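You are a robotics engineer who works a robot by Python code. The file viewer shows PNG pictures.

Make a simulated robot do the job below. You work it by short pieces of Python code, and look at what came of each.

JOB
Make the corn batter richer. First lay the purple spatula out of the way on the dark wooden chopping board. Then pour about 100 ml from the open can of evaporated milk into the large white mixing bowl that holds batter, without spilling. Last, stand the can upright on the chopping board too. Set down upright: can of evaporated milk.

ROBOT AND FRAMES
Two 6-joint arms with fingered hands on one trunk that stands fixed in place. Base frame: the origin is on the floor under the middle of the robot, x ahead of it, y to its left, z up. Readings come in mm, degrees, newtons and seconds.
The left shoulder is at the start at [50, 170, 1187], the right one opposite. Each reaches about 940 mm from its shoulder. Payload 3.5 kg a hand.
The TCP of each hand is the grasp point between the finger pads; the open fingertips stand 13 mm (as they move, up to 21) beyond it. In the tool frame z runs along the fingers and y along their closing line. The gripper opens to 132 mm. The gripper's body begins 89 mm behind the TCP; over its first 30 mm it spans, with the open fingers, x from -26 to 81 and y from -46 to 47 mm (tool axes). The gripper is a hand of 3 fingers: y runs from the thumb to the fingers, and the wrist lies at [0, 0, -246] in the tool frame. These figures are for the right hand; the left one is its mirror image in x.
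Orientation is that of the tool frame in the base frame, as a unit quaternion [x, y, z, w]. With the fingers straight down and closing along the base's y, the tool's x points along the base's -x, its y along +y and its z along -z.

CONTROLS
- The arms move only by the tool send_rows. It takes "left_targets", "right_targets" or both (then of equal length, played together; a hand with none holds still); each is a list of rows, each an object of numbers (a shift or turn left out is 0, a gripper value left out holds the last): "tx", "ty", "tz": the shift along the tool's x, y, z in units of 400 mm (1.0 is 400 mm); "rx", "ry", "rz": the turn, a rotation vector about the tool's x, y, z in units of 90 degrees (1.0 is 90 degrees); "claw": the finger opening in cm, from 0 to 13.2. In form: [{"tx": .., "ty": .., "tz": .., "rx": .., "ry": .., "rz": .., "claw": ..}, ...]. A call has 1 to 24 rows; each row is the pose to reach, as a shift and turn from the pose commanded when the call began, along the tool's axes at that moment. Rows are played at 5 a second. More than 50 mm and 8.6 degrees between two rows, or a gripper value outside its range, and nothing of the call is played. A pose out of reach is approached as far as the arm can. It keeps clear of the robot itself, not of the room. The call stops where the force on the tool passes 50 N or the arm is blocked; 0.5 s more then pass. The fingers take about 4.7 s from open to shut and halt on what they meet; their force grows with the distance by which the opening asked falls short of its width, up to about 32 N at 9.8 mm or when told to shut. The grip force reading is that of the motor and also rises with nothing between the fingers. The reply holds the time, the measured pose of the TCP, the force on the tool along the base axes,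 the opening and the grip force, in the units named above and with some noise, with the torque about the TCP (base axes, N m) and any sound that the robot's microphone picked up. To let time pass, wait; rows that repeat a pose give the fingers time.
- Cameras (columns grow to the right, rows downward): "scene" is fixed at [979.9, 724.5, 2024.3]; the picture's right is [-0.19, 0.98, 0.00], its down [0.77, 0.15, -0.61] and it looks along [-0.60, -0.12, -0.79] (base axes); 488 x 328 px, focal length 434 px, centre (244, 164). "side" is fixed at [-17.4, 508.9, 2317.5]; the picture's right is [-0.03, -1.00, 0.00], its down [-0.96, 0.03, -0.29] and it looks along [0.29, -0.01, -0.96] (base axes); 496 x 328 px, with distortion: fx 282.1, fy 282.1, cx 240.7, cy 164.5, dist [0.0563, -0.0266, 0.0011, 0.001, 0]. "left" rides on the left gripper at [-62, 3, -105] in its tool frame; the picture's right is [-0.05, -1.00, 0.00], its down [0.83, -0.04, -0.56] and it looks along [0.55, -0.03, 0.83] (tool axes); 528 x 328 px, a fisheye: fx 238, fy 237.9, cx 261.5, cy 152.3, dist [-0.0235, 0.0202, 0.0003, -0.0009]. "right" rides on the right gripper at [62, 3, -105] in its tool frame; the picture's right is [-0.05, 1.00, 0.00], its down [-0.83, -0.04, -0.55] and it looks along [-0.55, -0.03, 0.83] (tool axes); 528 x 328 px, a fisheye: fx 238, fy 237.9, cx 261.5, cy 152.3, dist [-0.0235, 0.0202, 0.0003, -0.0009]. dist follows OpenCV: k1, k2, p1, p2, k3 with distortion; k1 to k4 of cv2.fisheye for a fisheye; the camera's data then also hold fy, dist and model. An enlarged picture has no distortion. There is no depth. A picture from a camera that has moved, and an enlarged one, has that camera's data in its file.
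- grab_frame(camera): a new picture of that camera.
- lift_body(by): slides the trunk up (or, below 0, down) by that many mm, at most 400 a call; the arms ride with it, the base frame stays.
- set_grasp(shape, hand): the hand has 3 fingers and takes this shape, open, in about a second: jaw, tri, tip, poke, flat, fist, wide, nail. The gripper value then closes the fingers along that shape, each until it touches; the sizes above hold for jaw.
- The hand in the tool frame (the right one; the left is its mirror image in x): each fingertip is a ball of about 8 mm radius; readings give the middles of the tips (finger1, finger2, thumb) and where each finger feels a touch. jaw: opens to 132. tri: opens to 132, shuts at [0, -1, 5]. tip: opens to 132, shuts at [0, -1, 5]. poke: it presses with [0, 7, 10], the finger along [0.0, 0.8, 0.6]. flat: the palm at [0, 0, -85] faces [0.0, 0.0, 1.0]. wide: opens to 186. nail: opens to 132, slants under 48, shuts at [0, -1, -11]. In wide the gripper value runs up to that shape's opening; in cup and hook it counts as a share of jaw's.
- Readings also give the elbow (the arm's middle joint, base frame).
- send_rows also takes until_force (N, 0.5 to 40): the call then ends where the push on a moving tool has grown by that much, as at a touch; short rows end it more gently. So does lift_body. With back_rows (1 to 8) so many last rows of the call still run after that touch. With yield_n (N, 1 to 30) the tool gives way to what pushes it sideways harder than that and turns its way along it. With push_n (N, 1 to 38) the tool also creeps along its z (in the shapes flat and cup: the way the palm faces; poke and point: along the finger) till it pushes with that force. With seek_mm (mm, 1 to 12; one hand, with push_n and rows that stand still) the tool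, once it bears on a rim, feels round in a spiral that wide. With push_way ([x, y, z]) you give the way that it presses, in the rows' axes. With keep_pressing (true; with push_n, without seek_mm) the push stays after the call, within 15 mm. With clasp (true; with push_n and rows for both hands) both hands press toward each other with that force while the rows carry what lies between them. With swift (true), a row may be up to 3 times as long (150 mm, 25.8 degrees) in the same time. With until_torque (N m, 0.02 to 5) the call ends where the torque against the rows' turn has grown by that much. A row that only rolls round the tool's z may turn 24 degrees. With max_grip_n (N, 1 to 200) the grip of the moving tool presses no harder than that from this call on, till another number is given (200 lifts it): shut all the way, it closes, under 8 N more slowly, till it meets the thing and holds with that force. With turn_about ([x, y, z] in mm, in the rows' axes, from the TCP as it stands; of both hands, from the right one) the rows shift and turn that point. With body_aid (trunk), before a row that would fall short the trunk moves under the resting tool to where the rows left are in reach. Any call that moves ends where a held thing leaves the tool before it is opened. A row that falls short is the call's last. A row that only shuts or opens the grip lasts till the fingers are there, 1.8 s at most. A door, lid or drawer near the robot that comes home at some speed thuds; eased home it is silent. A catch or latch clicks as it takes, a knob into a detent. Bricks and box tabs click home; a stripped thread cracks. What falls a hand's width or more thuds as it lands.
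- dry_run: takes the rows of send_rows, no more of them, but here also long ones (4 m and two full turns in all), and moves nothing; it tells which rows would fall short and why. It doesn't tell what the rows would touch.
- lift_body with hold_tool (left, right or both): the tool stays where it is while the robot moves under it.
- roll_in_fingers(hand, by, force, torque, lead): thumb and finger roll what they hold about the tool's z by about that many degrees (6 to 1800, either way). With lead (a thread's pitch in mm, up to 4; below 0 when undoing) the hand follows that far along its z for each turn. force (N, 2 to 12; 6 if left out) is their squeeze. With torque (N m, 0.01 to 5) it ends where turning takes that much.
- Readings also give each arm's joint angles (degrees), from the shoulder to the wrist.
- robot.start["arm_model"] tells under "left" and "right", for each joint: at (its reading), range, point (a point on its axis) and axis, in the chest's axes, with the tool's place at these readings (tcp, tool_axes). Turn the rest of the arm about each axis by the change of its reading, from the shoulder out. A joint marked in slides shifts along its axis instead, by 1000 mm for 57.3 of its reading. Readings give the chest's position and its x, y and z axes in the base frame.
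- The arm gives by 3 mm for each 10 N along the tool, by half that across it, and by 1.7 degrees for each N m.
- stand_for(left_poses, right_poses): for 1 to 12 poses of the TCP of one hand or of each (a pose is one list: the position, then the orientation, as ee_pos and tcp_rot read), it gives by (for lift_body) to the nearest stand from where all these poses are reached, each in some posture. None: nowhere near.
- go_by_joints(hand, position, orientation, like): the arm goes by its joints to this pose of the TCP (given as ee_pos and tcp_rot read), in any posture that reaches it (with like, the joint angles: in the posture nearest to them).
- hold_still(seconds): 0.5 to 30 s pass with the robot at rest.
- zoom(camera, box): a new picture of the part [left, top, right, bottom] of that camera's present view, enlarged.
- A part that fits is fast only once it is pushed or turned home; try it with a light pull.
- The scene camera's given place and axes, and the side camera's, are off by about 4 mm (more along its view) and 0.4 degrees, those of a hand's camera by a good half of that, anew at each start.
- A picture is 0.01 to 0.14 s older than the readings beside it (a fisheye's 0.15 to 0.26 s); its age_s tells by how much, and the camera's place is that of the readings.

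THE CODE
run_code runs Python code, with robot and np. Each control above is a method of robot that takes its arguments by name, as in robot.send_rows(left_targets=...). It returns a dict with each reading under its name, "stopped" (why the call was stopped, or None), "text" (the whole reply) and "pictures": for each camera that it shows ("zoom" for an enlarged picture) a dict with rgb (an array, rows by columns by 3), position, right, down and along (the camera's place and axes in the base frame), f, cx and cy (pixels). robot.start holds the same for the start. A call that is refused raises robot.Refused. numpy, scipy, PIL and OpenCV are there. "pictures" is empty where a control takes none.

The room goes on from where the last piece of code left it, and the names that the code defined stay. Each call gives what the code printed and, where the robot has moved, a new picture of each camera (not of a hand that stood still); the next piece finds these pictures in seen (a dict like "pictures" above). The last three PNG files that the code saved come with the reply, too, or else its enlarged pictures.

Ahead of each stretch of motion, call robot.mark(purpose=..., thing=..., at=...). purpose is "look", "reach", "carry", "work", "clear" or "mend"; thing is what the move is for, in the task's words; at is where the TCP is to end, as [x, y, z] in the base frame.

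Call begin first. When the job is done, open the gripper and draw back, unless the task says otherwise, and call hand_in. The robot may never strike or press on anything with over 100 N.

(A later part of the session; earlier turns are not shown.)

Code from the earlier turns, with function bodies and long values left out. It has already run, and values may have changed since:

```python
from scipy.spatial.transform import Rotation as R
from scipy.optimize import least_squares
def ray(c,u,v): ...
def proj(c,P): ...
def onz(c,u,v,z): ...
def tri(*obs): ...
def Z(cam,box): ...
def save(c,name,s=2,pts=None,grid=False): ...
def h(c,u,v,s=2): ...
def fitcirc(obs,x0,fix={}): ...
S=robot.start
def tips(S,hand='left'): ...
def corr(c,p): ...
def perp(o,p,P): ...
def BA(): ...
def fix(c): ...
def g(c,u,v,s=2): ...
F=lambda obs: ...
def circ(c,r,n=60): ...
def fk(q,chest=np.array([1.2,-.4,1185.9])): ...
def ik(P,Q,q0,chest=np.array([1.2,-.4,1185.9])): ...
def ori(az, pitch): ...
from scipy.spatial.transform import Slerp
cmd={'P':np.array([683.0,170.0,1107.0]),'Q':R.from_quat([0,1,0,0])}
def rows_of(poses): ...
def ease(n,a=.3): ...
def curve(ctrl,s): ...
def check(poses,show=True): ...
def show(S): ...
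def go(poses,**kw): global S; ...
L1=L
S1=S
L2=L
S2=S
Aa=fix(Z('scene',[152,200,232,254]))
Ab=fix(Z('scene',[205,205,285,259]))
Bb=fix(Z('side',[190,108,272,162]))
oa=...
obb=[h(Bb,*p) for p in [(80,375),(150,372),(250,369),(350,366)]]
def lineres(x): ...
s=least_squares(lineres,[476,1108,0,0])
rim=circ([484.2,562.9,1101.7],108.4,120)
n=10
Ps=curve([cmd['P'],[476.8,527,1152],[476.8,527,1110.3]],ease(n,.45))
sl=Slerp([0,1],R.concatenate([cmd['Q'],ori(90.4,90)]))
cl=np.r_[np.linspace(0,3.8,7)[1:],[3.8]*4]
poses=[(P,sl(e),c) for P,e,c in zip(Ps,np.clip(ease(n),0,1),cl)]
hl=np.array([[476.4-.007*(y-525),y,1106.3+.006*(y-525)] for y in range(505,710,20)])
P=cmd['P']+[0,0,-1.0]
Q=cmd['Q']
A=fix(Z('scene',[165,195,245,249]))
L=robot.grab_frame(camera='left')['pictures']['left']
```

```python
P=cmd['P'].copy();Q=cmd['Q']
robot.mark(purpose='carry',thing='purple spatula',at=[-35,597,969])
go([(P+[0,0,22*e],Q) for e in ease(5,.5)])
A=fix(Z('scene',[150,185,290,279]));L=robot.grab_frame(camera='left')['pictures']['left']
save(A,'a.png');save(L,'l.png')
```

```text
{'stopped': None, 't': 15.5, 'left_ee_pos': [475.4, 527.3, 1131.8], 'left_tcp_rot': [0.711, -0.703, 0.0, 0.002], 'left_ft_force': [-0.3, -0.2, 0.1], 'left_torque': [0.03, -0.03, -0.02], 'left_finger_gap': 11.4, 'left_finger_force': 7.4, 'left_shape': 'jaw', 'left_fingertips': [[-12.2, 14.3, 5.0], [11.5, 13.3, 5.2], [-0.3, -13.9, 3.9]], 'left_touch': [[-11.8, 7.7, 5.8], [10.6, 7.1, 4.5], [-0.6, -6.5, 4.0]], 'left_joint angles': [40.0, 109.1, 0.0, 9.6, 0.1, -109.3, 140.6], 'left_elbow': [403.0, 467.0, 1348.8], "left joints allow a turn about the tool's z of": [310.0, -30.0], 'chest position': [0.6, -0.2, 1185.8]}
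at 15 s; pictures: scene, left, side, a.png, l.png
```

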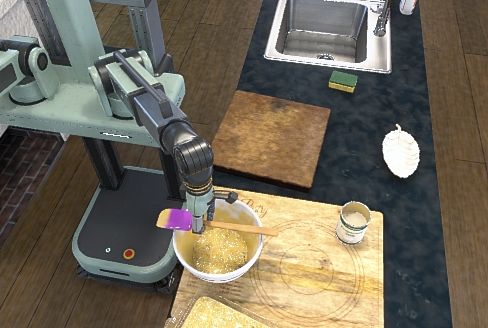

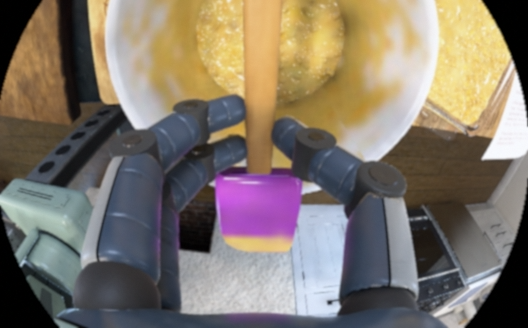

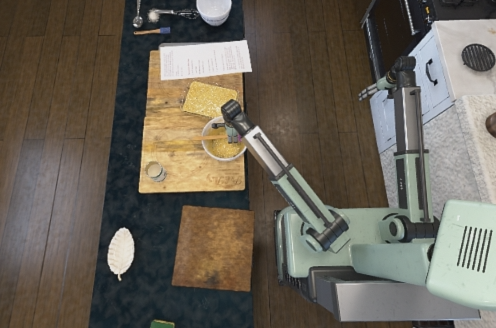

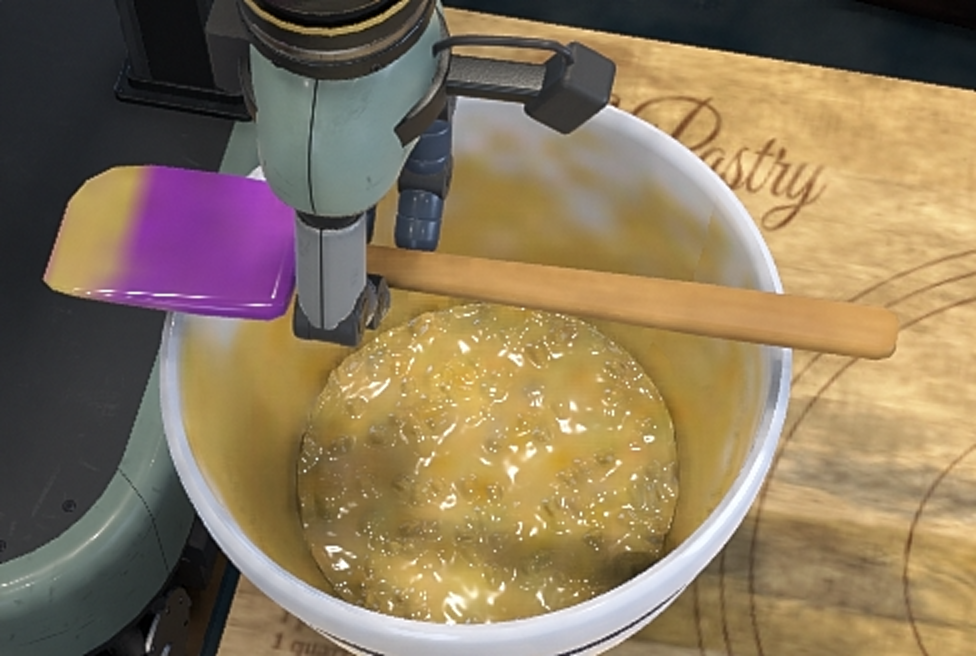

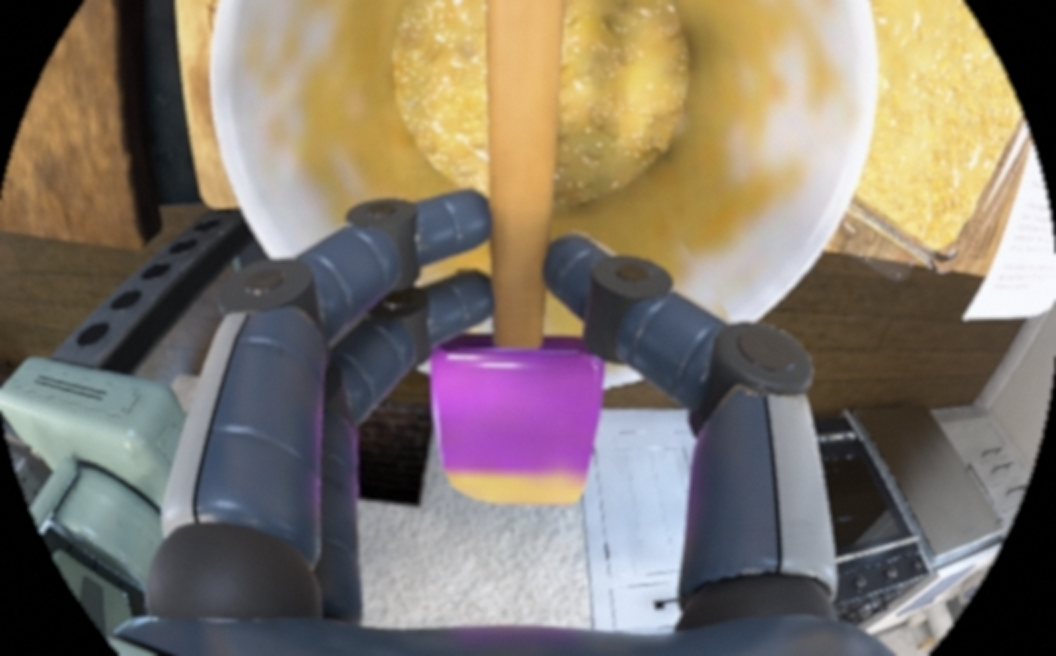

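```python
n=24
Ps=curve([cmd['P'],[440,545,1152],[280,590,1150],[-35,598,1085],[-35,598,978]],ease(n,.33))
az=90.4-6.4*ease(n)
poses=[(P,ori(a,90)) for P,a in zip(Ps,az)]
d=robot.dry_run(left_targets=rows_of(poses))['text']; print(d)
if 'every row is in reach' in d:
    robot.mark(purpose='carry',thing='purple spatula',at=[-35,598,968])
    go(poses)
    if not S['stopped']:
        P=cmd['P'].copy();Q=cmd['Q']
        go([(P-[0,0,2*i],Q) for i in range(1,10)],until_force=2.5)
    A=fix(Z('scene',[205,85,345,179]));B=fix(Z('side',[150,200,280,296]));L=robot.grab_frame(camera='left')['pictures']['left']
    save(A,'a.png',pts=tips(S));save(B,'b.png');save(L,'l.png')
```

```text
every row is in reach
left fingertips at the last pose, as now bent (base frame): [[-48.0, 611.0, 973.0], [-50.0, 587.0, 973.0], [-22.0, 596.0, 974.0]]
{'stopped': None, 't': 20.8, 'left_ee_pos': [-35.3, 598.2, 978.4], 'left_tcp_rot': [-0.67, 0.742, 0.0, -0.002], 'left_ft_force': [1.0, -0.1, -0.4], 'left_torque': [0.0, 0.01, 0.01], 'left_finger_gap': 10.0, 'left_finger_force': 7.7, 'left_shape': 'jaw', 'left_fingertips': [[-12.2, 14.3, 5.0], [11.5, 13.3, 5.2], [-0.3, -13.9, 3.9]], 'left_touch': [[-12.0, 7.5, 4.9], [10.9, 6.6, 5.1], [-0.1, -7.9, 4.6]], 'left_joint angles': [101.3, 95.1, 0.0, 1.0, -0.1, -95.1, 72.9], 'left_elbow': [-15.2, 498.9, 1216.5], "left joints allow a turn about the tool's z of": [240.0, -100.0], 'chest position': [-0.0, -0.1, 1185.8]}
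{'stopped': "stopped in row 7 (left hand): the force on the tool changed by as much as was asked; the commanded pose now lies on the row's line, as far along as the tool got", 't': 22.6, 'left_ee_pos': [-35.9, 597.0, 969.2], 'left_tcp_rot': [-0.67, 0.742, 0.0, -0.002], 'left_ft_force': [-0.6, 1.0, 0.4], 'left_torque': [0.03, -0.05, 0.01], 'left_finger_gap': 10.0, 'left_finger_force': 8.2, 'left_shape': 'jaw', 'left_fingertips': [[-12.2, 14.3, 5.0], [11.5, 13.3, 5.2], [-0.3, -13.9, 3.9]], 'left_touch': [[-12.5, 7.9, 4.6], [11.3, 7.6, 4.5], [0.1, -8.1, 6.0]], 'left_joint angles': [101.3, 94.0, 0.0, 1.0, -0.1, -94.1, 72.9], 'left_elbow': [-16.6, 499.2, 1211.0], "left joints allow a turn about the tool's z of": [240.0, -100.0], 'chest position': [-0.0, -0.1, 1185.8]}
at 23 s; pictures: scene, left, side, a.png, b.png, l.png
```

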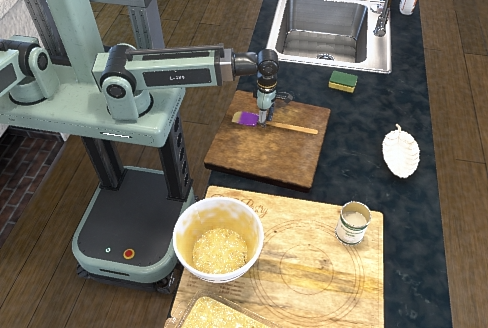

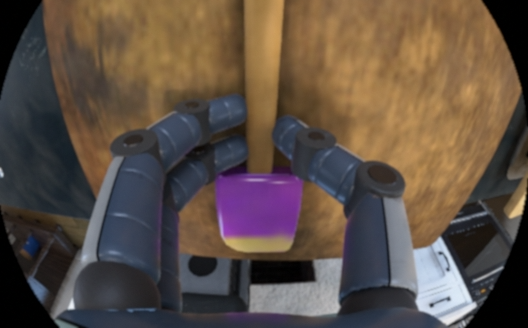

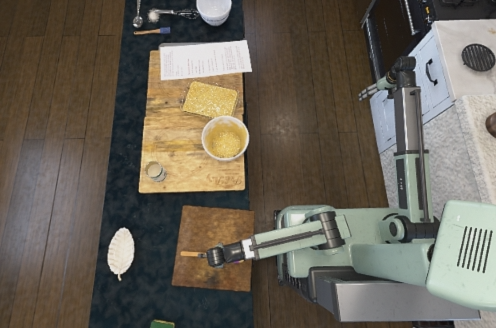

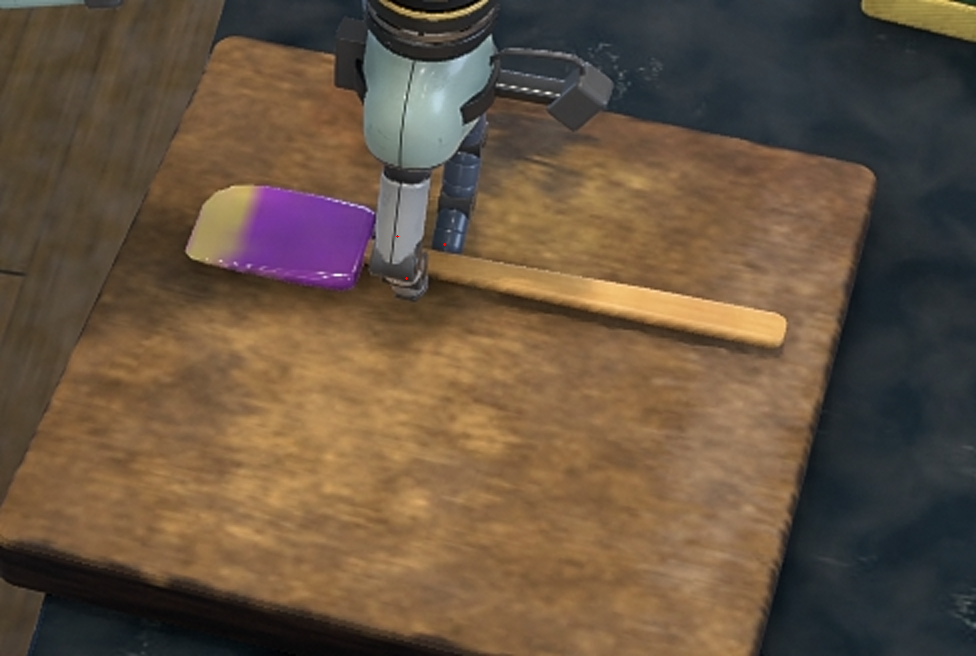

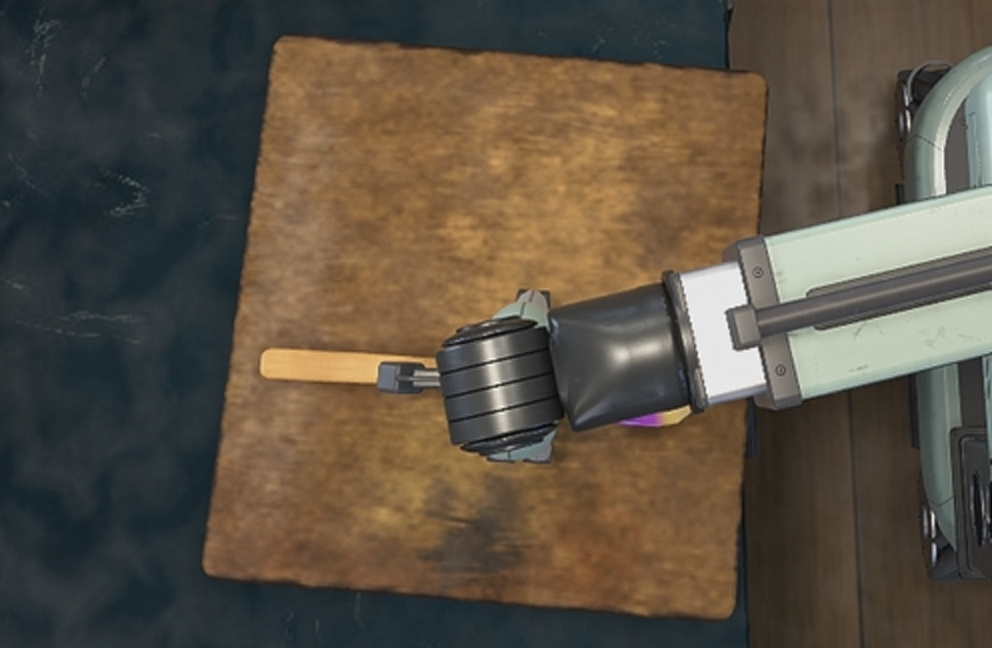

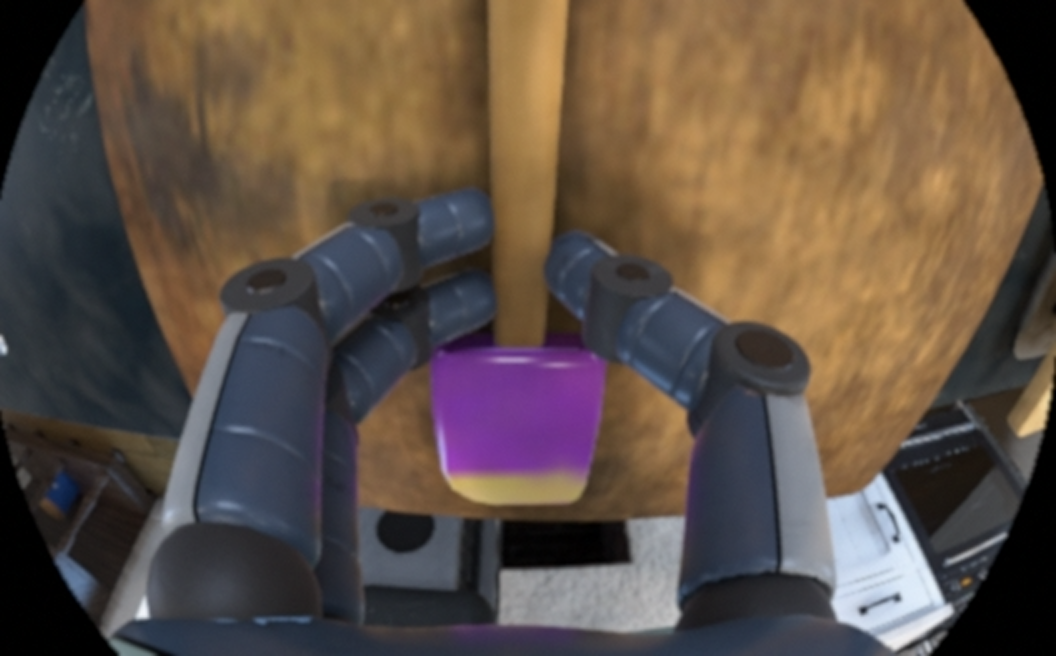

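```python
CAN=np.array([348.5,893.5,977.0]); PITCH=38
Qg=ori(80,PITCH); Pg=np.array([348.5,893.5,1025.])-Qg.apply([0,0,2.5]); zt=Qg.apply([0,0,1])
n=22; e=ease(n,.33)
P0=cmd['P'].copy()
Ps=curve([P0,P0+[0,0,75],[200,700,1115],Pg-95*zt,Pg],e)
def sm(x): x=np.clip(x,0,1); return x*x*(3-2*x)
w=sm((e-.12)/(.92-.12))
sl=Slerp([0,1],R.concatenate([cmd['Q'],Qg]))
cl=np.r_[np.linspace(3.2,11.2,17)[1:],[11.2]*6]
poses=[(P,sl(x),c) for P,x,c in zip(Ps,w,cl)]
check(poses)
q=ik(Pg,Qg,S['left_joint angles'])
for az in (90,):
  for th in (0,30,48,64):
    a=np.radians(az); ax=np.array([np.cos(a),np.sin(a),0]); dr=np.array([np.sin(a),-np.cos(a),0])
    Rt=R.from_rotvec(ax*np.radians(th)); lip=np.array([484,563,1225-th*1.2])
    P=lip-Rt.apply(dr*38+[0,0,52]); q=ik(P,Rt*ori(az,PITCH),q); print(az,th,P,q)
for az in (120,125,130,135): print(az,ik(np.array([110,712,1005.]),ori(az,PITCH),q))
```

```text
[-35.9 597.  970.7] d 2 r 0.0 [101.2  94.    0.    1.   -0.2 -94.1  72.9]
[-35.5 597.2 977.5] d 7 r 0.0 [101.1  94.9   0.    1.   -0.2 -95.   73. ]
[-33.2 598.2 991. ] d 14 r 0.0 [100.8  96.6   0.    1.1  -0.2 -96.8  73.3]
[ -25.4  601.6 1010.4] d 21 r 0.0 [ 99.7  99.1   0.    1.4  -0.2 -99.2  74.4]
[  -9.1  608.7 1031.7] d 28 r 0.0 [  97.5  101.7    0.     1.9   -0.2 -101.8   76.6]
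[  15.6  619.5 1051. ] d 33 r 0.8 [  94.3  103.9    0.     2.4   -0.  -103.2   79.8]
[  45.7  632.6 1066.5] d 36 r 2.5 [  90.7  105.7    0.     2.7    0.3 -102.5   83.3]
[  77.9  646.7 1078.3] d 37 r 3.9 [ 86.8 106.9   0.    2.7   0.5 -99.9  86.9]
[ 110.8  661.5 1087.7] d 37 r 5.0 [ 83.  107.7   0.    2.6   0.1 -95.7  90.3]
[ 143.4  677.5 1095.3] d 37 r 5.8 [ 79.1 108.    0.    2.5  -0.8 -90.2  93.5]
[ 175.7  695.  1100.9] d 37 r 6.2 [ 75.4 107.6   0.    2.4  -2.5 -83.7  96.7]
[ 207.4  714.2 1104. ] d 37 r 6.3 [ 71.8 106.3   0.    2.4  -4.8 -76.5  99.9]
[ 238.   735.3 1104. ] d 37 r 6.1 [ 68.6 104.4   0.    2.7  -7.7 -68.9 103.2]
[ 266.9  758.3 1100.2] d 37 r 5.5 [ 66.  101.8   0.    3.3 -11.  -61.3 106.7]
[ 292.9  783.5 1092.1] d 37 r 4.6 [ 64.   98.8   0.    4.2 -14.4 -54.4 110.1]
[ 314.2  810.3 1080.1] d 36 r 3.4 [ 63.   95.9   0.    5.4 -17.4 -48.7 113.1]
[ 329.5  835.9 1065.8] d 33 r 1.8 [ 62.6  93.4   0.    6.7 -19.4 -44.9 115.1]
[ 339.1  857.8 1051.5] d 28 r 0.4 [ 62.8  91.7   0.    8.  -20.1 -42.8 115.9]
[ 344.4  874.5 1039.7] d 21 r 0.0 [ 63.   90.5   0.    8.9 -20.3 -41.5 116.1]
[ 346.9  885.2 1031.5] d 14 r 0.0 [ 63.3  89.7   0.    9.6 -20.3 -40.7 116.2]
[ 348.   890.4 1027.4] d 7 r 0.0 [ 63.4  89.3   0.    9.9 -20.4 -40.3 116.2]
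[ 348.2  891.6 1026.5] d 1 r 0.0 [ 63.5  89.2   0.    9.9 -20.4 -40.2 116.2]
every row is in reach
left fingertips at the last pose, as now bent (base frame): [[337.0, 905.0, 1036.0], [335.0, 890.0, 1017.0], [363.0, 892.0, 1027.0]]
90 0 [ 446.  563. 1173.] [ 26.8 107.3   0.    2.5 -45.4 -81.1 149.6]
90 30 [ 425.1  563.  1163. ] [ 23.9 102.3   0.    4.8 -58.  -94.4 132. ]
90 48 [ 419.9  563.  1160.8] [  22.5   98.2    0.     6.1  -66.6 -100.3  120.9]
90 64 [ 420.6  563.  1159.6] [  21.5   94.1    0.     7.2  -74.9 -104.2  110.6]
120 [ 67.3  85.8   0.   -0.8 -47.3 -58.5 158.4]
125 [ 66.   85.9   0.    0.  -49.1 -63.3 163.1]
130 [ 65.   86.    0.    0.9 -50.4 -68.  167.2]
135 [ 64.1  86.2   0.    1.8 -51.3 -72.6 171. ]
at 23 s; pictures: scene, side
```

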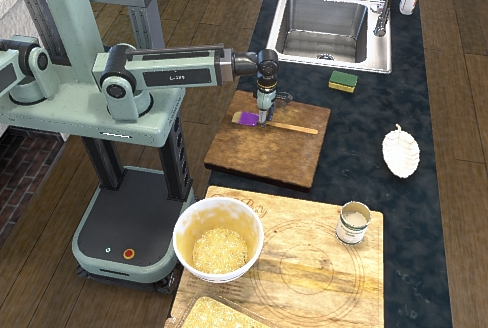

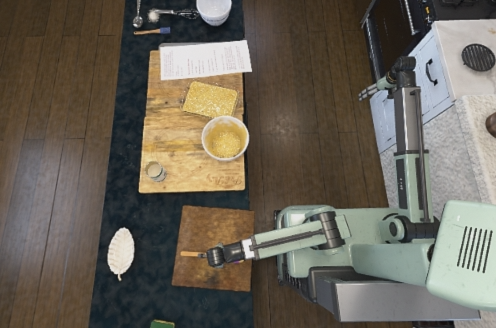

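```python
PITCH=40
Qg=ori(80,PITCH); Pg=np.array([348.5,893.5,1025.])-Qg.apply([0,0,2.5]); zt=Qg.apply([0,0,1])
robot.mark(purpose='clear',thing='purple spatula',at=[-36,597,970])
P0=cmd['P'].copy();Q=cmd['Q']
go([(P0,Q,3.0)])
if not S['stopped'] and S['left_finger_gap']>22:
    Ps=curve([P0,P0+[0,0,75],[200,700,1115],Pg-95*zt,Pg],e)
    sl=Slerp([0,1],R.concatenate([cmd['Q'],Qg]))
    poses=[(P,sl(x),c) for P,x,c in zip(Ps,w,cl)]
    robot.mark(purpose='reach',thing='can of evaporated milk',at=[float(v) for v in Pg])
    go(poses)
print(Pg,tips(S))
A=fix(Z('scene',[305,185,400,249]));B=fix(Z('side',[120,145,205,201]));L=robot.grab_frame(camera='left')['pictures']['left']
pts=np.vstack([tips(S),circ([348.4,893.5,1076.7],38.2),circ([348.8,893.4,1035],36.4)])
save(A,'a.png',pts=pts);save(B,'b.png',pts=pts);save(L,'l.png',pts=pts)
```

```text
{'stopped': None, 't': 23.7, 'left_ee_pos': [-35.9, 597.0, 969.1], 'left_tcp_rot': [-0.67, 0.742, 0.0, -0.002], 'left_ft_force': [-0.5, 0.4, -0.2], 'left_mean force': [-0.19, 0.04, -0.01], 'left_torque': [0.02, 0.02, 0.0], 'left_finger_gap': 29.8, 'left_finger_force': 0.0, 'left_shape': 'jaw', 'left_fingertips': [[-11.7, 22.8, 5.1], [11.5, 22.8, 4.7], [-0.1, -24.0, 4.3]], 'left_joint angles': [101.3, 94.0, 0.0, 1.0, -0.1, -94.1, 72.9], 'left_elbow': [-16.6, 499.2, 1211.0], "left joints allow a turn about the tool's z of": [240.0, -100.0], 'chest position': [-0.0, -0.1, 1185.8]}
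{'stopped': None, 't': 28.4, 'left_ee_pos': [348.8, 891.0, 1032.3], 'left_tcp_rot': [-0.583, 0.693, 0.272, 0.325], 'left_ft_force': [0.8, -0.6, 0.5], 'left_torque': [0.01, 0.01, 0.0], 'left_finger_gap': 111.7, 'left_finger_force': 0.1, 'left_shape': 'jaw', 'left_fingertips': [[-11.8, 64.4, 5.2], [11.8, 64.3, 6.4], [0.1, -64.8, 4.6]], 'left_joint angles': [63.6, 90.3, 0.0, 10.1, -18.7, -42.8, 114.8], 'left_elbow': [270.0, 616.8, 1187.6], "left joints allow a turn about the tool's z of": [280.0, -50.0], 'chest position': [0.4, 0.1, 1185.8]}
[ 348.2  891.6 1026.6] [[ 287.3  913.5 1037.9]
 [ 285.   899.5 1019. ]
 [ 413.2  883.3 1029.4]]
at 28 s; pictures: scene, left, side, a.png, b.png, l.png
```

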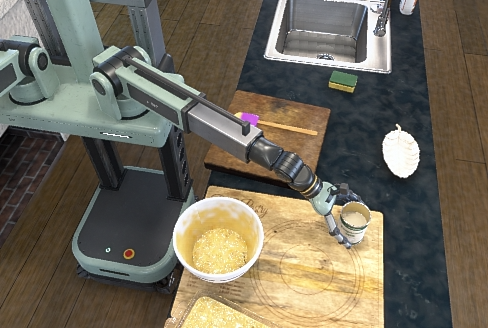

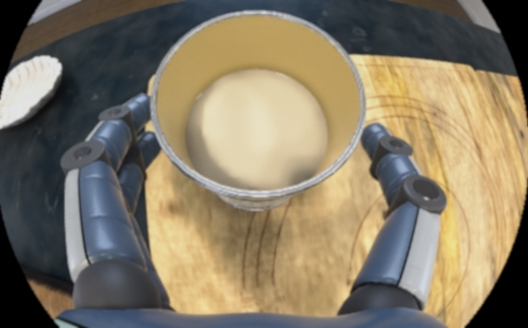

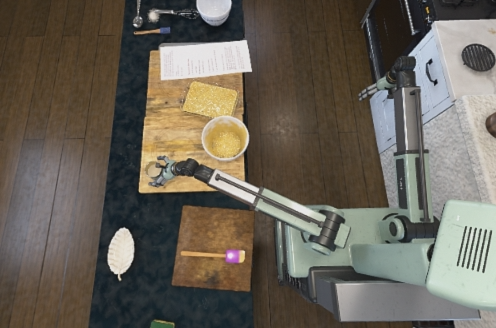

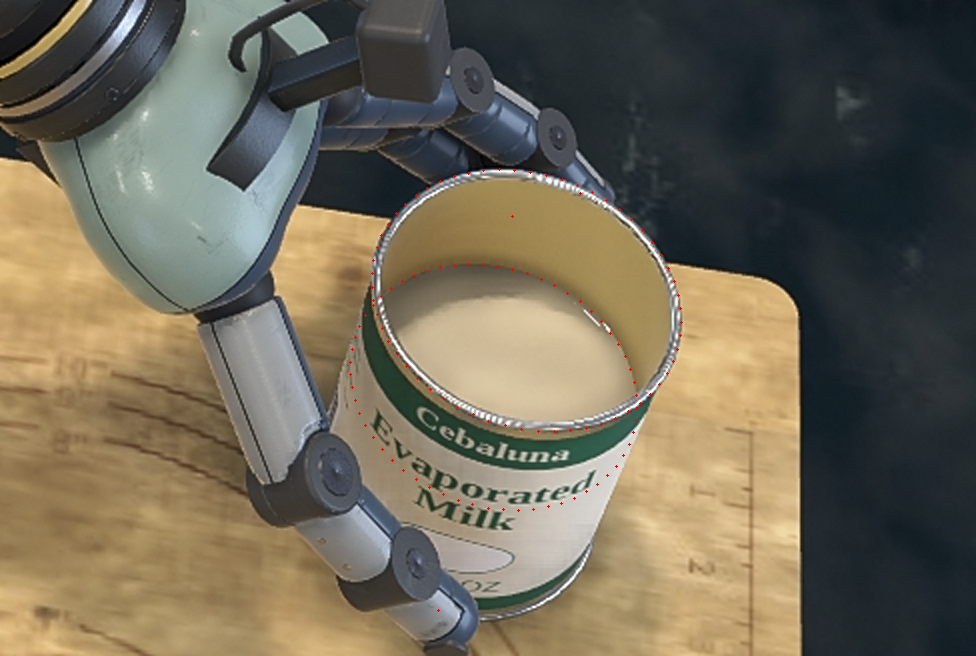

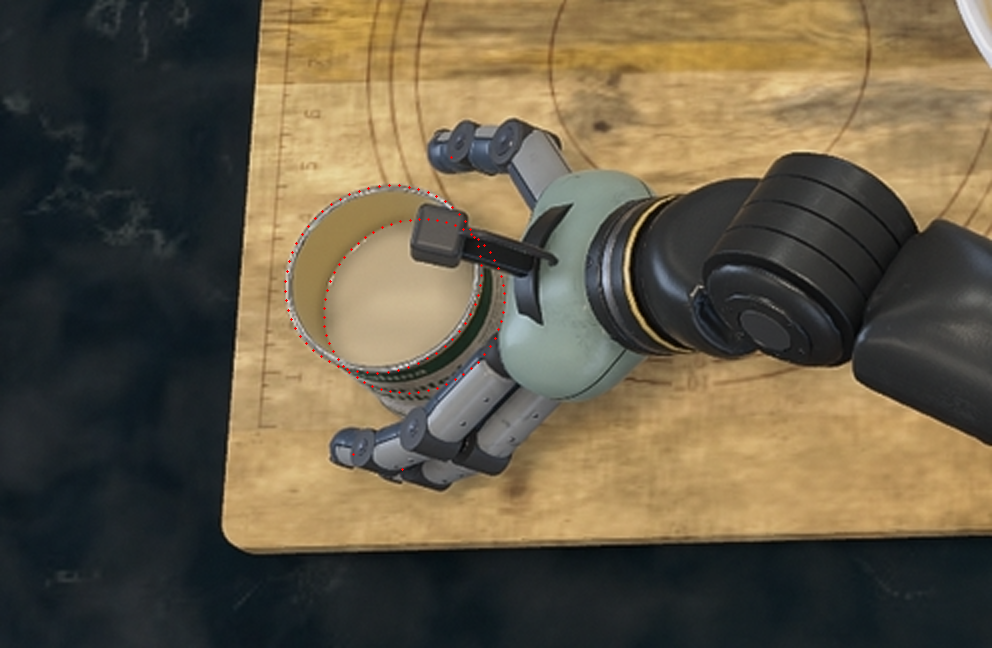

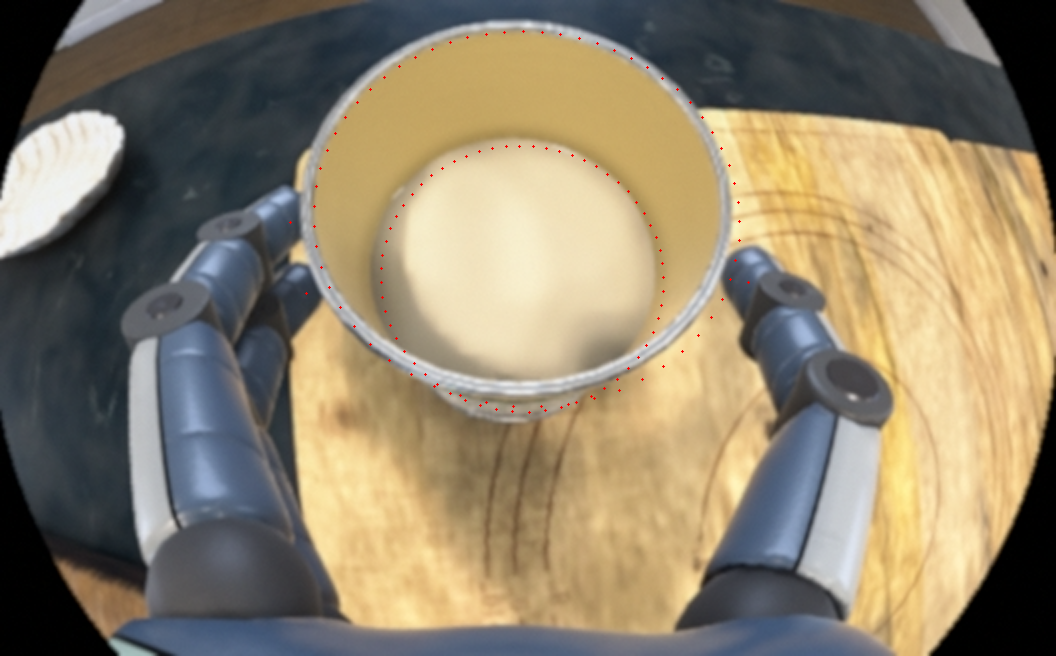

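```python
L3=L;S3=S
cmd['P']=np.array([348.6,891.2,1032.0])
P=cmd['P']+2*zt;Q=cmd['Q']
robot.mark(purpose='reach',thing='can of evaporated milk',at=[float(v) for v in P])
go([(P,Q,10.6),(P,Q,6.0),(P,Q,6.0)],max_grip_n=22)
print(tips(S))
A=fix(Z('scene',[305,185,400,249]));B=fix(Z('side',[120,145,205,201]));L=robot.grab_frame(camera='left')['pictures']['left']
pts=np.vstack([tips(S),circ([348.4,893.5,1076.7],38.2),circ([348.8,893.4,1035],36.4)])
print(R.from_quat(S['left_tcp_rot']).apply(np.array(S['left_touch']))+S['left_ee_pos'])
save(A,'a.png',pts=pts);save(B,'b.png',pts=pts);save(L,'l.png')
```

```text
{'stopped': None, 't': 30.7, 'left_ee_pos': [348.6, 893.3, 1027.8], 'left_tcp_rot': [-0.583, 0.693, 0.273, 0.324], 'left_ft_force': [-1.0, 0.6, -0.5], 'left_mean force': [-0.64, 0.22, 0.07], 'left_torque': [-0.03, 0.02, -0.02], 'left_finger_gap': 65.1, 'left_finger_force': 16.1, 'left_shape': 'jaw', 'left_fingertips': [[-12.6, 38.3, 4.4], [11.8, 39.3, 5.1], [0.2, -44.3, 4.2]], 'left_touch': [[-10.1, 32.8, 4.7], [11.2, 32.7, 4.7], [0.3, -38.5, 3.9]], 'left_joint angles': [63.6, 90.1, 0.0, 10.2, -18.8, -42.7, 114.8], 'left_elbow': [271.4, 614.2, 1185.8], "left joints allow a turn about the tool's z of": [280.0, -50.0], 'chest position': [0.4, 0.2, 1185.8]}
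[[ 312.8  911.1 1034.7]
 [ 309.2  896.4 1015.5]
 [ 392.8  888.8 1024.9]]
[[ 318.   908.8 1032.6]
 [ 315.8  895.4 1016.2]
 [ 387.   889.5 1025. ]]
at 31 s; pictures: scene, left, side, a.png, b.png, l.png
```

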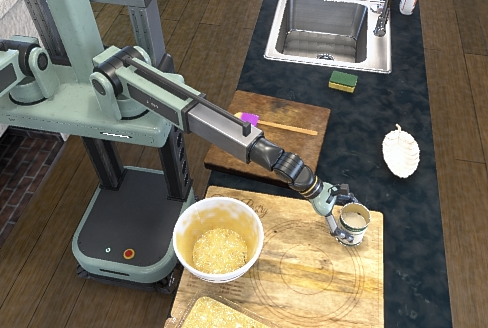

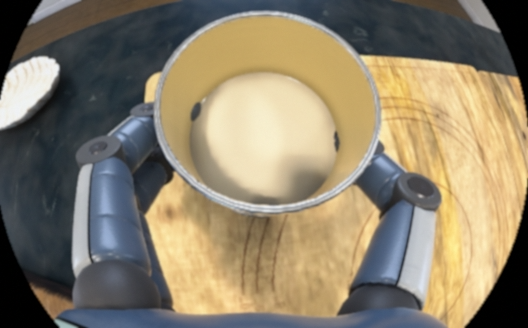

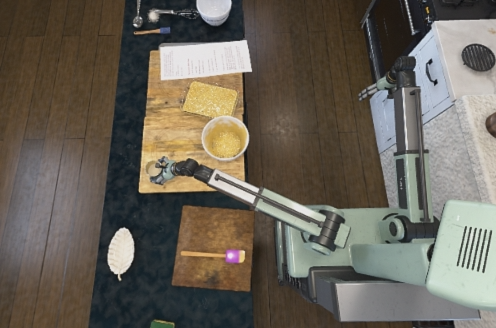

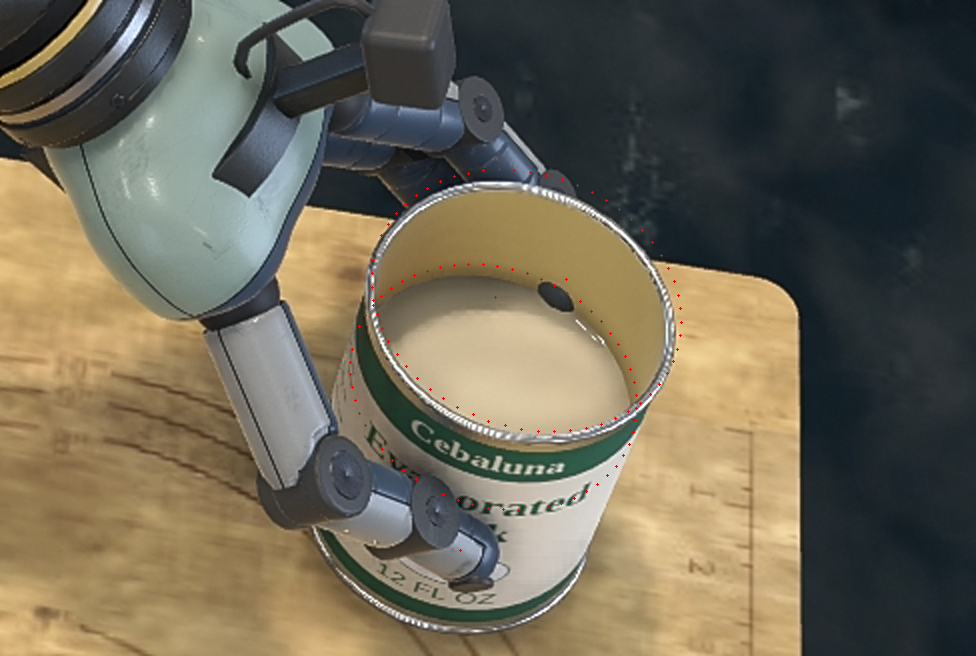

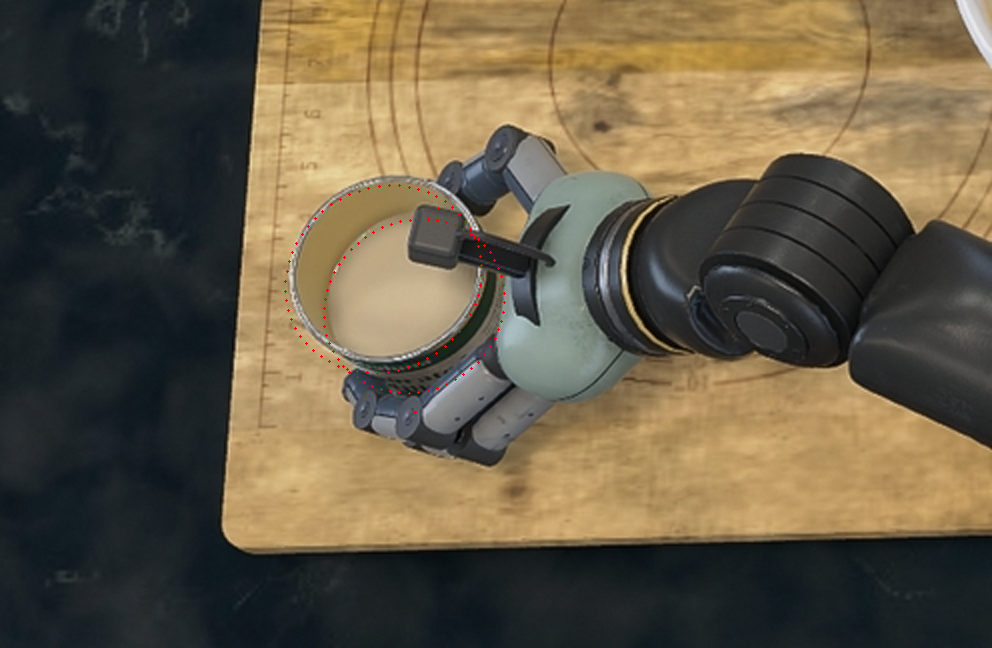

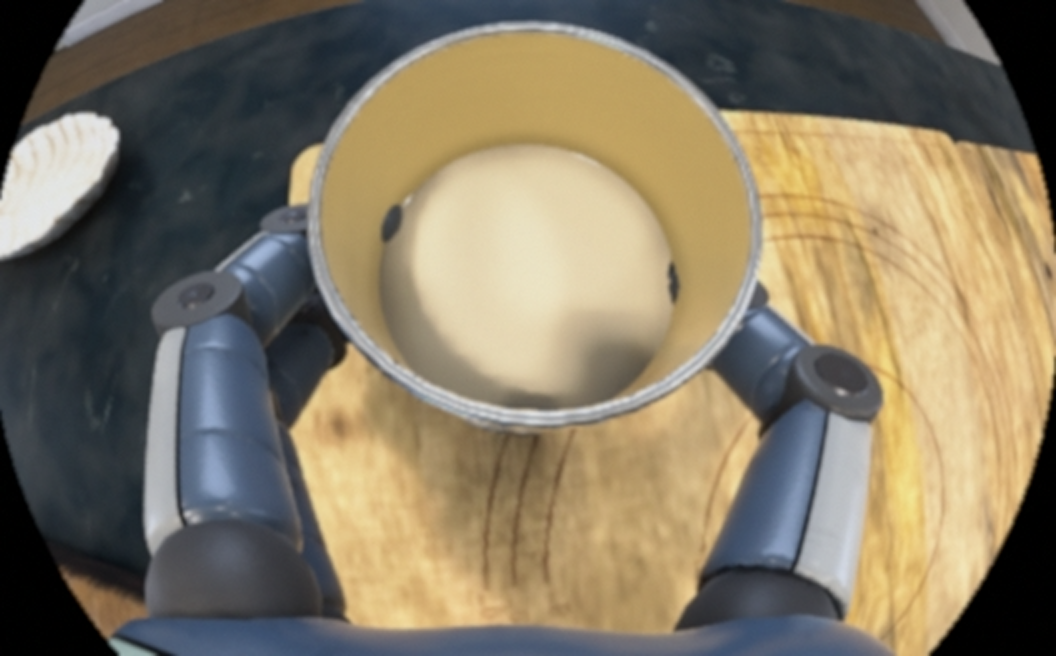

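```python
L4=L;S4=S
oc2=[h(A,*p) for p in [(500,181),(600,208),(660,275),(676,330),(640,408),(540,444),(430,409),(378,340),(367,290),(405,213)]]+[h(B,*p) for p in [(395,175),(450,190),(487,270),(455,335),(378,365),(320,343),(289,280),(320,208)]]
ct,_=fitcirc(oc2,[350,893,1076,38]); print(ct,_)
pf,qf=fk(S['left_joint angles'],np.array(S['chest position'])); print(pf,np.degrees((qf*cmd['Q'].inv()).as_rotvec()),np.degrees((R.from_quat(S['left_tcp_rot'])*cmd['Q'].inv()).as_rotvec()))
cmd['P']=np.array([348.6,893.0,1029.0])
Qg=cmd['Q']; top_t=Qg.inv().apply(np.r_[ct[:2],1076.8]-cmd['P']); ax_t=Qg.inv().apply([0,0,1.]); print(top_t,ax_t)
k1=tri(h(A,345,475),h(B,498,148));k2=tri(h(A,438,512),h(B,452,178)); print(k1,k2)
k1t=Qg.inv().apply(k1[0]-cmd['P']);k2t=Qg.inv().apply(k2[0]-cmd['P']);print(k1t,k2t)
def vol(th,r=36.3,H=98):
    x=np.linspace(-r,r,4001); d=np.clip(H-(r-x)*np.tan(np.radians(th)),0,None)
    return np.sum(d*2*np.sqrt(r*r-x*x))*(x[1]-x[0])/1000
V0=np.pi*36.3**2*(98-42)/1000; print(V0,[(t,round(V0-vol(t))) for t in (48,49,50,54,58,60,61,62,63,64,66)])
AZ=86;PD=20
def pour_pose(th,lip,AZ=AZ,PD=PD):
    dr=np.array([np.cos(np.radians(PD)),np.sin(np.radians(PD)),0]); axr=np.cross([0,0,1],dr)
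    Q0=ori(AZ,PITCH); Rt=R.from_rotvec(axr*np.radians(th))
    return np.array(lip)-Rt.apply(Q0.apply(top_t)+dr*37.5),Rt*Q0
def canpts(P,Q):
    u=np.cross(ax_t,[0,1,0]);u/=np.linalg.norm(u);v=np.cross(ax_t,u);t=np.linspace(0,2*np.pi,60,endpoint=False)
    ring=38.3*(np.outer(np.cos(t),u)+np.outer(np.sin(t),v))
    return np.vstack([P+Q.apply(top_t-ax_t*d+ring) for d in (0,25,50,75,100)])
def rimclear(X): 
    rr=np.hypot(X[:,0]-484.2,X[:,1]-562.9); return np.min(np.hypot(rr-104,X[:,2]-1100))-4.5
DR=np.array([np.cos(np.radians(PD)),np.sin(np.radians(PD)),0])
def lipat(th): return np.array([484.2,562.9,1146+(62-th)*1.1])+DR*8
q=np.array(S['left_joint angles'])
for th in (20,30,40,49,55,62,66):
    P,Q=pour_pose(th,lipat(th)); q=ik(P,Q,q); print(th,P,q,round(rimclear(canpts(P,Q))),'knuckles-lip',P+Q.apply(k1t)-lipat(th),P+Q.apply(k2t)-lipat(th),'body',P+Q.apply([0,-46,-100]),'cam',P+Q.apply([-75,0,-108]))
```

```text
[ 352.   892.1 1076.4   38.4] 0.5548679481653067
[ 348.3  892.1 1030. ] [ 0.2 -0.   0.1] [0.1 0.  0.2]
[-36.4  -3.5 -31. ] [-0.8  0.  -0.6]
(array([ 403.1,  852.9, 1069.5]), [0.1, 0.1]) (array([ 397.6,  877.7, 1049.3]), [1.1, 1.1])
[-11.7 -60.7 -49. ] [-11.4 -50.9 -18.1]
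231.8201325276891 [(48, -7), (49, -1), (50, 5), (54, 33), (58, 64), (60, 79), (61, 86), (62, 94), (63, 101), (64, 108), (66, 122)]
20 [ 439.9  548.6 1161.2] [ 26.1 107.3   0.    4.7 -43.6 -94.1 133.1] 20 knuckles-lip [ 17.2 -47.3  -7.8] [  2.6 -25.6 -26.9] body [ 500.5  476.3 1217.8] cam [ 479.1  529.3 1285.2]
30 [ 435.7  547.1 1160.1] [  25.7  106.4    0.     6.2  -45.5 -100.6  126.7] 18 knuckles-lip [ 15.9 -47.8  -7.7] [ -1.7 -27.1 -25.4] body [ 505.   477.9 1210.3] cam [ 494.6  535.  1277. ]
40 [ 433.1  546.1 1159.7] [  25.4  105.     0.     7.6  -48.1 -106.5  120.2] 16 knuckles-lip [ 14.7 -48.2  -7.3] [ -5.7 -28.6 -23.1] body [ 510.   479.8 1201.9] cam [ 510.4  540.7 1265.9]
49 [ 432.2  545.8 1159.6] [  25.2  103.5    0.     8.9  -50.9 -111.4  114.3] 14 knuckles-lip [ 13.7 -48.6  -6.8] [ -8.9 -29.8 -20.5] body [ 514.8  481.5 1193.5] cam [ 524.3  545.8 1253.4]
55 [ 432.5  545.9 1159.5] [  25.1  102.4    0.     9.7  -53.  -114.4  110.2] 13 knuckles-lip [ 13.  -48.8  -6.4] [-10.8 -30.5 -18.4] body [ 518.1  482.7 1187.5] cam [ 533.3  549.1 1243.8]
62 [ 433.6  546.3 1159.4] [  24.9  100.9    0.    10.6  -55.8 -117.6  105.2] 12 knuckles-lip [ 12.3 -49.1  -5.8] [-12.8 -31.2 -15.8] body [ 522.   484.1 1180. ] cam [ 543.4  552.7 1231.3]
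66 [ 434.6  546.7 1159.2] [  24.8  100.     0.    11.2  -57.6 -119.3  102.3] 12 knuckles-lip [ 11.9 -49.2  -5.4] [-13.8 -31.5 -14.2] body [ 524.3  484.9 1175.4] cam [ 548.9  554.7 1223.6]
at 31 s; pictures: none, as the robot has not moved
```

```python
AZ=78;PD=7
DR=np.array([np.cos(np.radians(PD)),np.sin(np.radians(PD)),0])
def lipat(th): return np.array([484.2,562.9,1151+(62-th)*1.1])+DR*10
def pp(th): return pour_pose(th,lipat(th),AZ,PD)
q=np.array(S['left_joint angles'])
for th in (20,30,40,49,55,62,66,70):
    P,Q=pp(th); q=ik(P,Q,q); print(th,P,q,round(rimclear(canpts(P,Q))),'knuckles-lip',P+Q.apply(k1t)-lipat(th),P+Q.apply(k2t)-lipat(th))
n=24;e=ease(n,.36)
P0=cmd['P'].copy();Pe,Qe=pp(36)
Ps=curve([P0,P0+[0,0,110],[395,720,1195],[425,590,1188],Pe],e)
sl=Slerp([0,1],R.concatenate([cmd['Q'],Qe]))
w=sm((np.arange(1,n+1)-11)/13)
poses=[(P,sl(x)) for P,x in zip(Ps,w)]
check(poses); print([round(rimclear(canpts(*p))) for p in poses])
acc=np.diff(np.vstack([P0,P0,Ps,Ps[-1]]),2,axis=0)/.04; print(np.linalg.norm(acc,axis=1))
```

```text
20 [ 439.8  558.9 1166.2] [ 27.5 108.    0.    3.6 -42.4 -87.7 125.7] 25 knuckles-lip [  9.6 -45.8  -9.3] [ -1.8 -21.7 -27.6]
30 [ 435.2  558.4 1165.2] [ 26.4 106.9   0.    4.8 -46.  -93.6 119.9] 23 knuckles-lip [  8.  -46.   -9.8] [ -6.5 -22.2 -26.4]
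40 [ 432.5  558.  1164.7] [ 25.5 105.3   0.    6.1 -50.1 -98.9 114. ] 21 knuckles-lip [  6.2 -46.2 -10.1] [-10.9 -22.8 -24.4]
49 [ 431.6  557.9 1164.7] [  24.7  103.6    0.     7.2  -54.  -103.2  108.6] 19 knuckles-lip [  4.7 -46.4 -10. ] [-14.5 -23.2 -22. ]
55 [ 431.9  557.9 1164.6] [  24.2  102.3    0.     7.9  -56.8 -105.8  104.9] 18 knuckles-lip [  3.6 -46.5  -9.9] [-16.7 -23.5 -20.1]
62 [ 433.1  558.1 1164.5] [  23.6  100.7    0.     8.7  -60.2 -108.5  100.4] 17 knuckles-lip [  2.5 -46.7  -9.5] [-19.  -23.8 -17.6]
66 [ 434.2  558.2 1164.3] [  23.3   99.7    0.     9.1  -62.3 -110.    97.8] 16 knuckles-lip [  1.8 -46.8  -9.3] [-20.2 -23.9 -16. ]
70 [ 435.5  558.4 1164.1] [  23.1   98.7    0.     9.5  -64.3 -111.3   95.1] 16 knuckles-lip [  1.2 -46.8  -9. ] [-21.2 -24.  -14.4]
[ 348.6  893.  1029.8] d 1 r 0.0 [ 63.7  90.1   0.   10.3 -18.5 -42.8 114.4]
[ 348.6  893.  1033.7] d 4 r 0.0 [ 63.7  90.5   0.   10.3 -18.4 -43.2 114.3]
[ 348.7  892.7 1041.6] d 8 r 0.0 [ 63.6  91.3   0.   10.3 -18.1 -43.9 114. ]
[ 348.9  891.8 1054. ] d 12 r 0.0 [ 63.6  92.4   0.   10.3 -17.8 -45.1 113.5]
[ 349.6  889.4 1070.6] d 17 r 0.0 [ 63.4  94.1   0.   10.2 -17.5 -46.6 113.1]
[ 351.   884.2 1090.8] d 21 r 0.0 [ 63.1  96.    0.   10.1 -17.3 -48.6 112.7]
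[ 353.5  874.8 1112.7] d 24 r 0.0 [ 62.4  98.2   0.    9.8 -17.3 -50.9 112.6]
[ 357.5  859.9 1133.7] d 26 r 0.0 [ 61.4 100.4   0.    9.4 -17.8 -53.3 113. ]
[ 362.8  840.  1151. ] d 27 r 0.0 [ 59.9 102.4   0.    8.7 -18.6 -55.6 114. ]
[ 369.   816.8 1163.3] d 27 r 0.0 [ 58.1 104.    0.    8.  -19.7 -57.7 115.3]
[ 375.7  791.9 1171.5] d 27 r 0.0 [ 56.1 105.2   0.    7.1 -21.1 -59.6 117. ]
[ 382.3  766.7 1178.5] d 27 r 0.6 [ 53.8 106.5   0.    6.4 -22.9 -61.9 118.5]
[ 389.   741.1 1184.3] d 27 r 1.7 [ 51.  107.7   0.    5.8 -25.3 -65.  119.6]
[ 395.5  715.2 1188.6] d 27 r 2.6 [ 48.  108.7   0.    5.4 -28.1 -68.6 120.3]
[ 401.9  689.1 1191.3] d 27 r 3.3 [ 44.6 109.5   0.    5.  -31.2 -72.7 120.7]
[ 408.2  662.9 1191.8] d 27 r 3.8 [ 41.1 110.    0.    4.8 -34.4 -77.  120.8]
[ 414.1  637.5 1190.1] d 26 r 4.1 [ 37.6 110.    0.    4.7 -37.5 -81.2 120.7]
[ 419.5  614.4 1186.8] d 24 r 4.2 [ 34.3 109.7   0.    4.7 -40.3 -85.2 120.3]
[ 424.2  594.7 1182.1] d 21 r 4.1 [ 31.4 109.    0.    4.8 -42.8 -88.8 119.8]
[ 428.   579.3 1176.6] d 17 r 3.8 [ 29.1 108.2   0.    5.  -44.8 -91.7 119.1]
[ 430.7  568.4 1171.4] d 12 r 3.3 [ 27.5 107.3   0.    5.2 -46.3 -94.  118.3]
[ 432.4  561.8 1167.4] d 8 r 2.6 [ 26.4 106.6   0.    5.4 -47.5 -95.6 117.5]
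[ 433.2  558.8 1165.3] d 4 r 1.7 [ 25.9 106.1   0.    5.5 -48.2 -96.6 116.8]
[ 433.4  558.1 1164.9] d 1 r 0.6 [ 25.7 106.    0.    5.6 -48.4 -96.9 116.5]
every row is in reach
left fingertips at the last pose, as now bent (base frame): [[407.0, 578.0, 1187.0], [394.0, 562.0, 1176.0], [467.0, 550.0, 1136.0]]
[209, 209, 208, 207, 204, 199, 190, 174, 154, 130, 106, 83, 62, 44, 33, 28, 25, 24, 24, 24, 24, 23, 22, 22]
[ 21.2  74.9 101.7 113.  114.2 112.1 119.4 142.8 160.8 150.9 108.7  34.2
  30.9  36.5  43.6  52.4  59.8  70.9  94.4 110.9 117.5 114.5 101.7  74.4
  20.5]
at 31 s; pictures: scene, side
```

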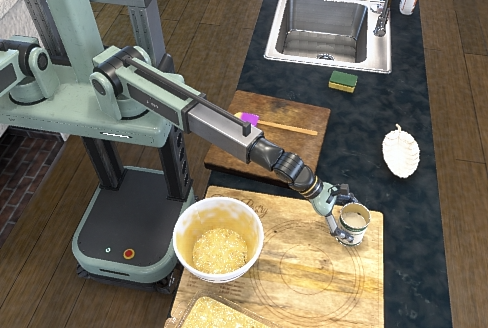

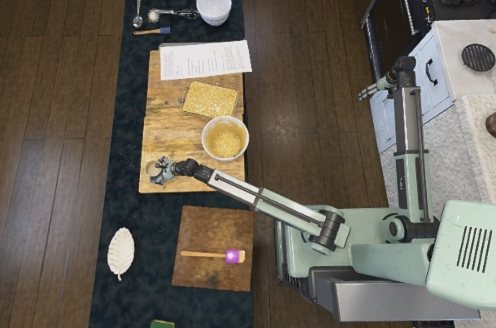

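```python
robot.mark(purpose='carry',thing='can of evaporated milk',at=[float(v) for v in Pe])
P=cmd['P'].copy();Q=cmd['Q']
go([(P+[0,0,25*x],Q) for x in ease(6,.5)])
A=fix(Z('scene',[305,180,400,244]));L=robot.grab_frame(camera='left')['pictures']['left']
pts=canpts(cmd['P'],cmd['Q'])[:60]
save(A,'a.png',pts=pts);save(L,'l.png')
```

```text
{'stopped': None, 't': 32.3, 'left_ee_pos': [349.3, 892.6, 1053.1], 'left_tcp_rot': [-0.583, 0.693, 0.273, 0.324], 'left_ft_force': [-0.2, -0.7, -2.1], 'left_torque': [-0.01, 0.04, 0.02], 'left_finger_gap': 65.1, 'left_finger_force': 16.5, 'left_shape': 'jaw', 'left_fingertips': [[-12.6, 38.3, 4.4], [11.8, 39.3, 5.1], [0.2, -44.3, 4.2]], 'left_touch': [[-9.7, 32.6, 3.5], [10.8, 34.5, 5.8], [0.6, -37.9, 4.3]], 'left_joint angles': [63.6, 92.5, 0.0, 10.2, -18.0, -44.9, 113.7], 'left_elbow': [269.2, 615.6, 1205.8], "left joints allow a turn about the tool's z of": [280.0, -60.0], 'chest position': [0.1, 0.5, 1185.2]}
at 32 s; pictures: scene, left, side, a.png, l.png
```

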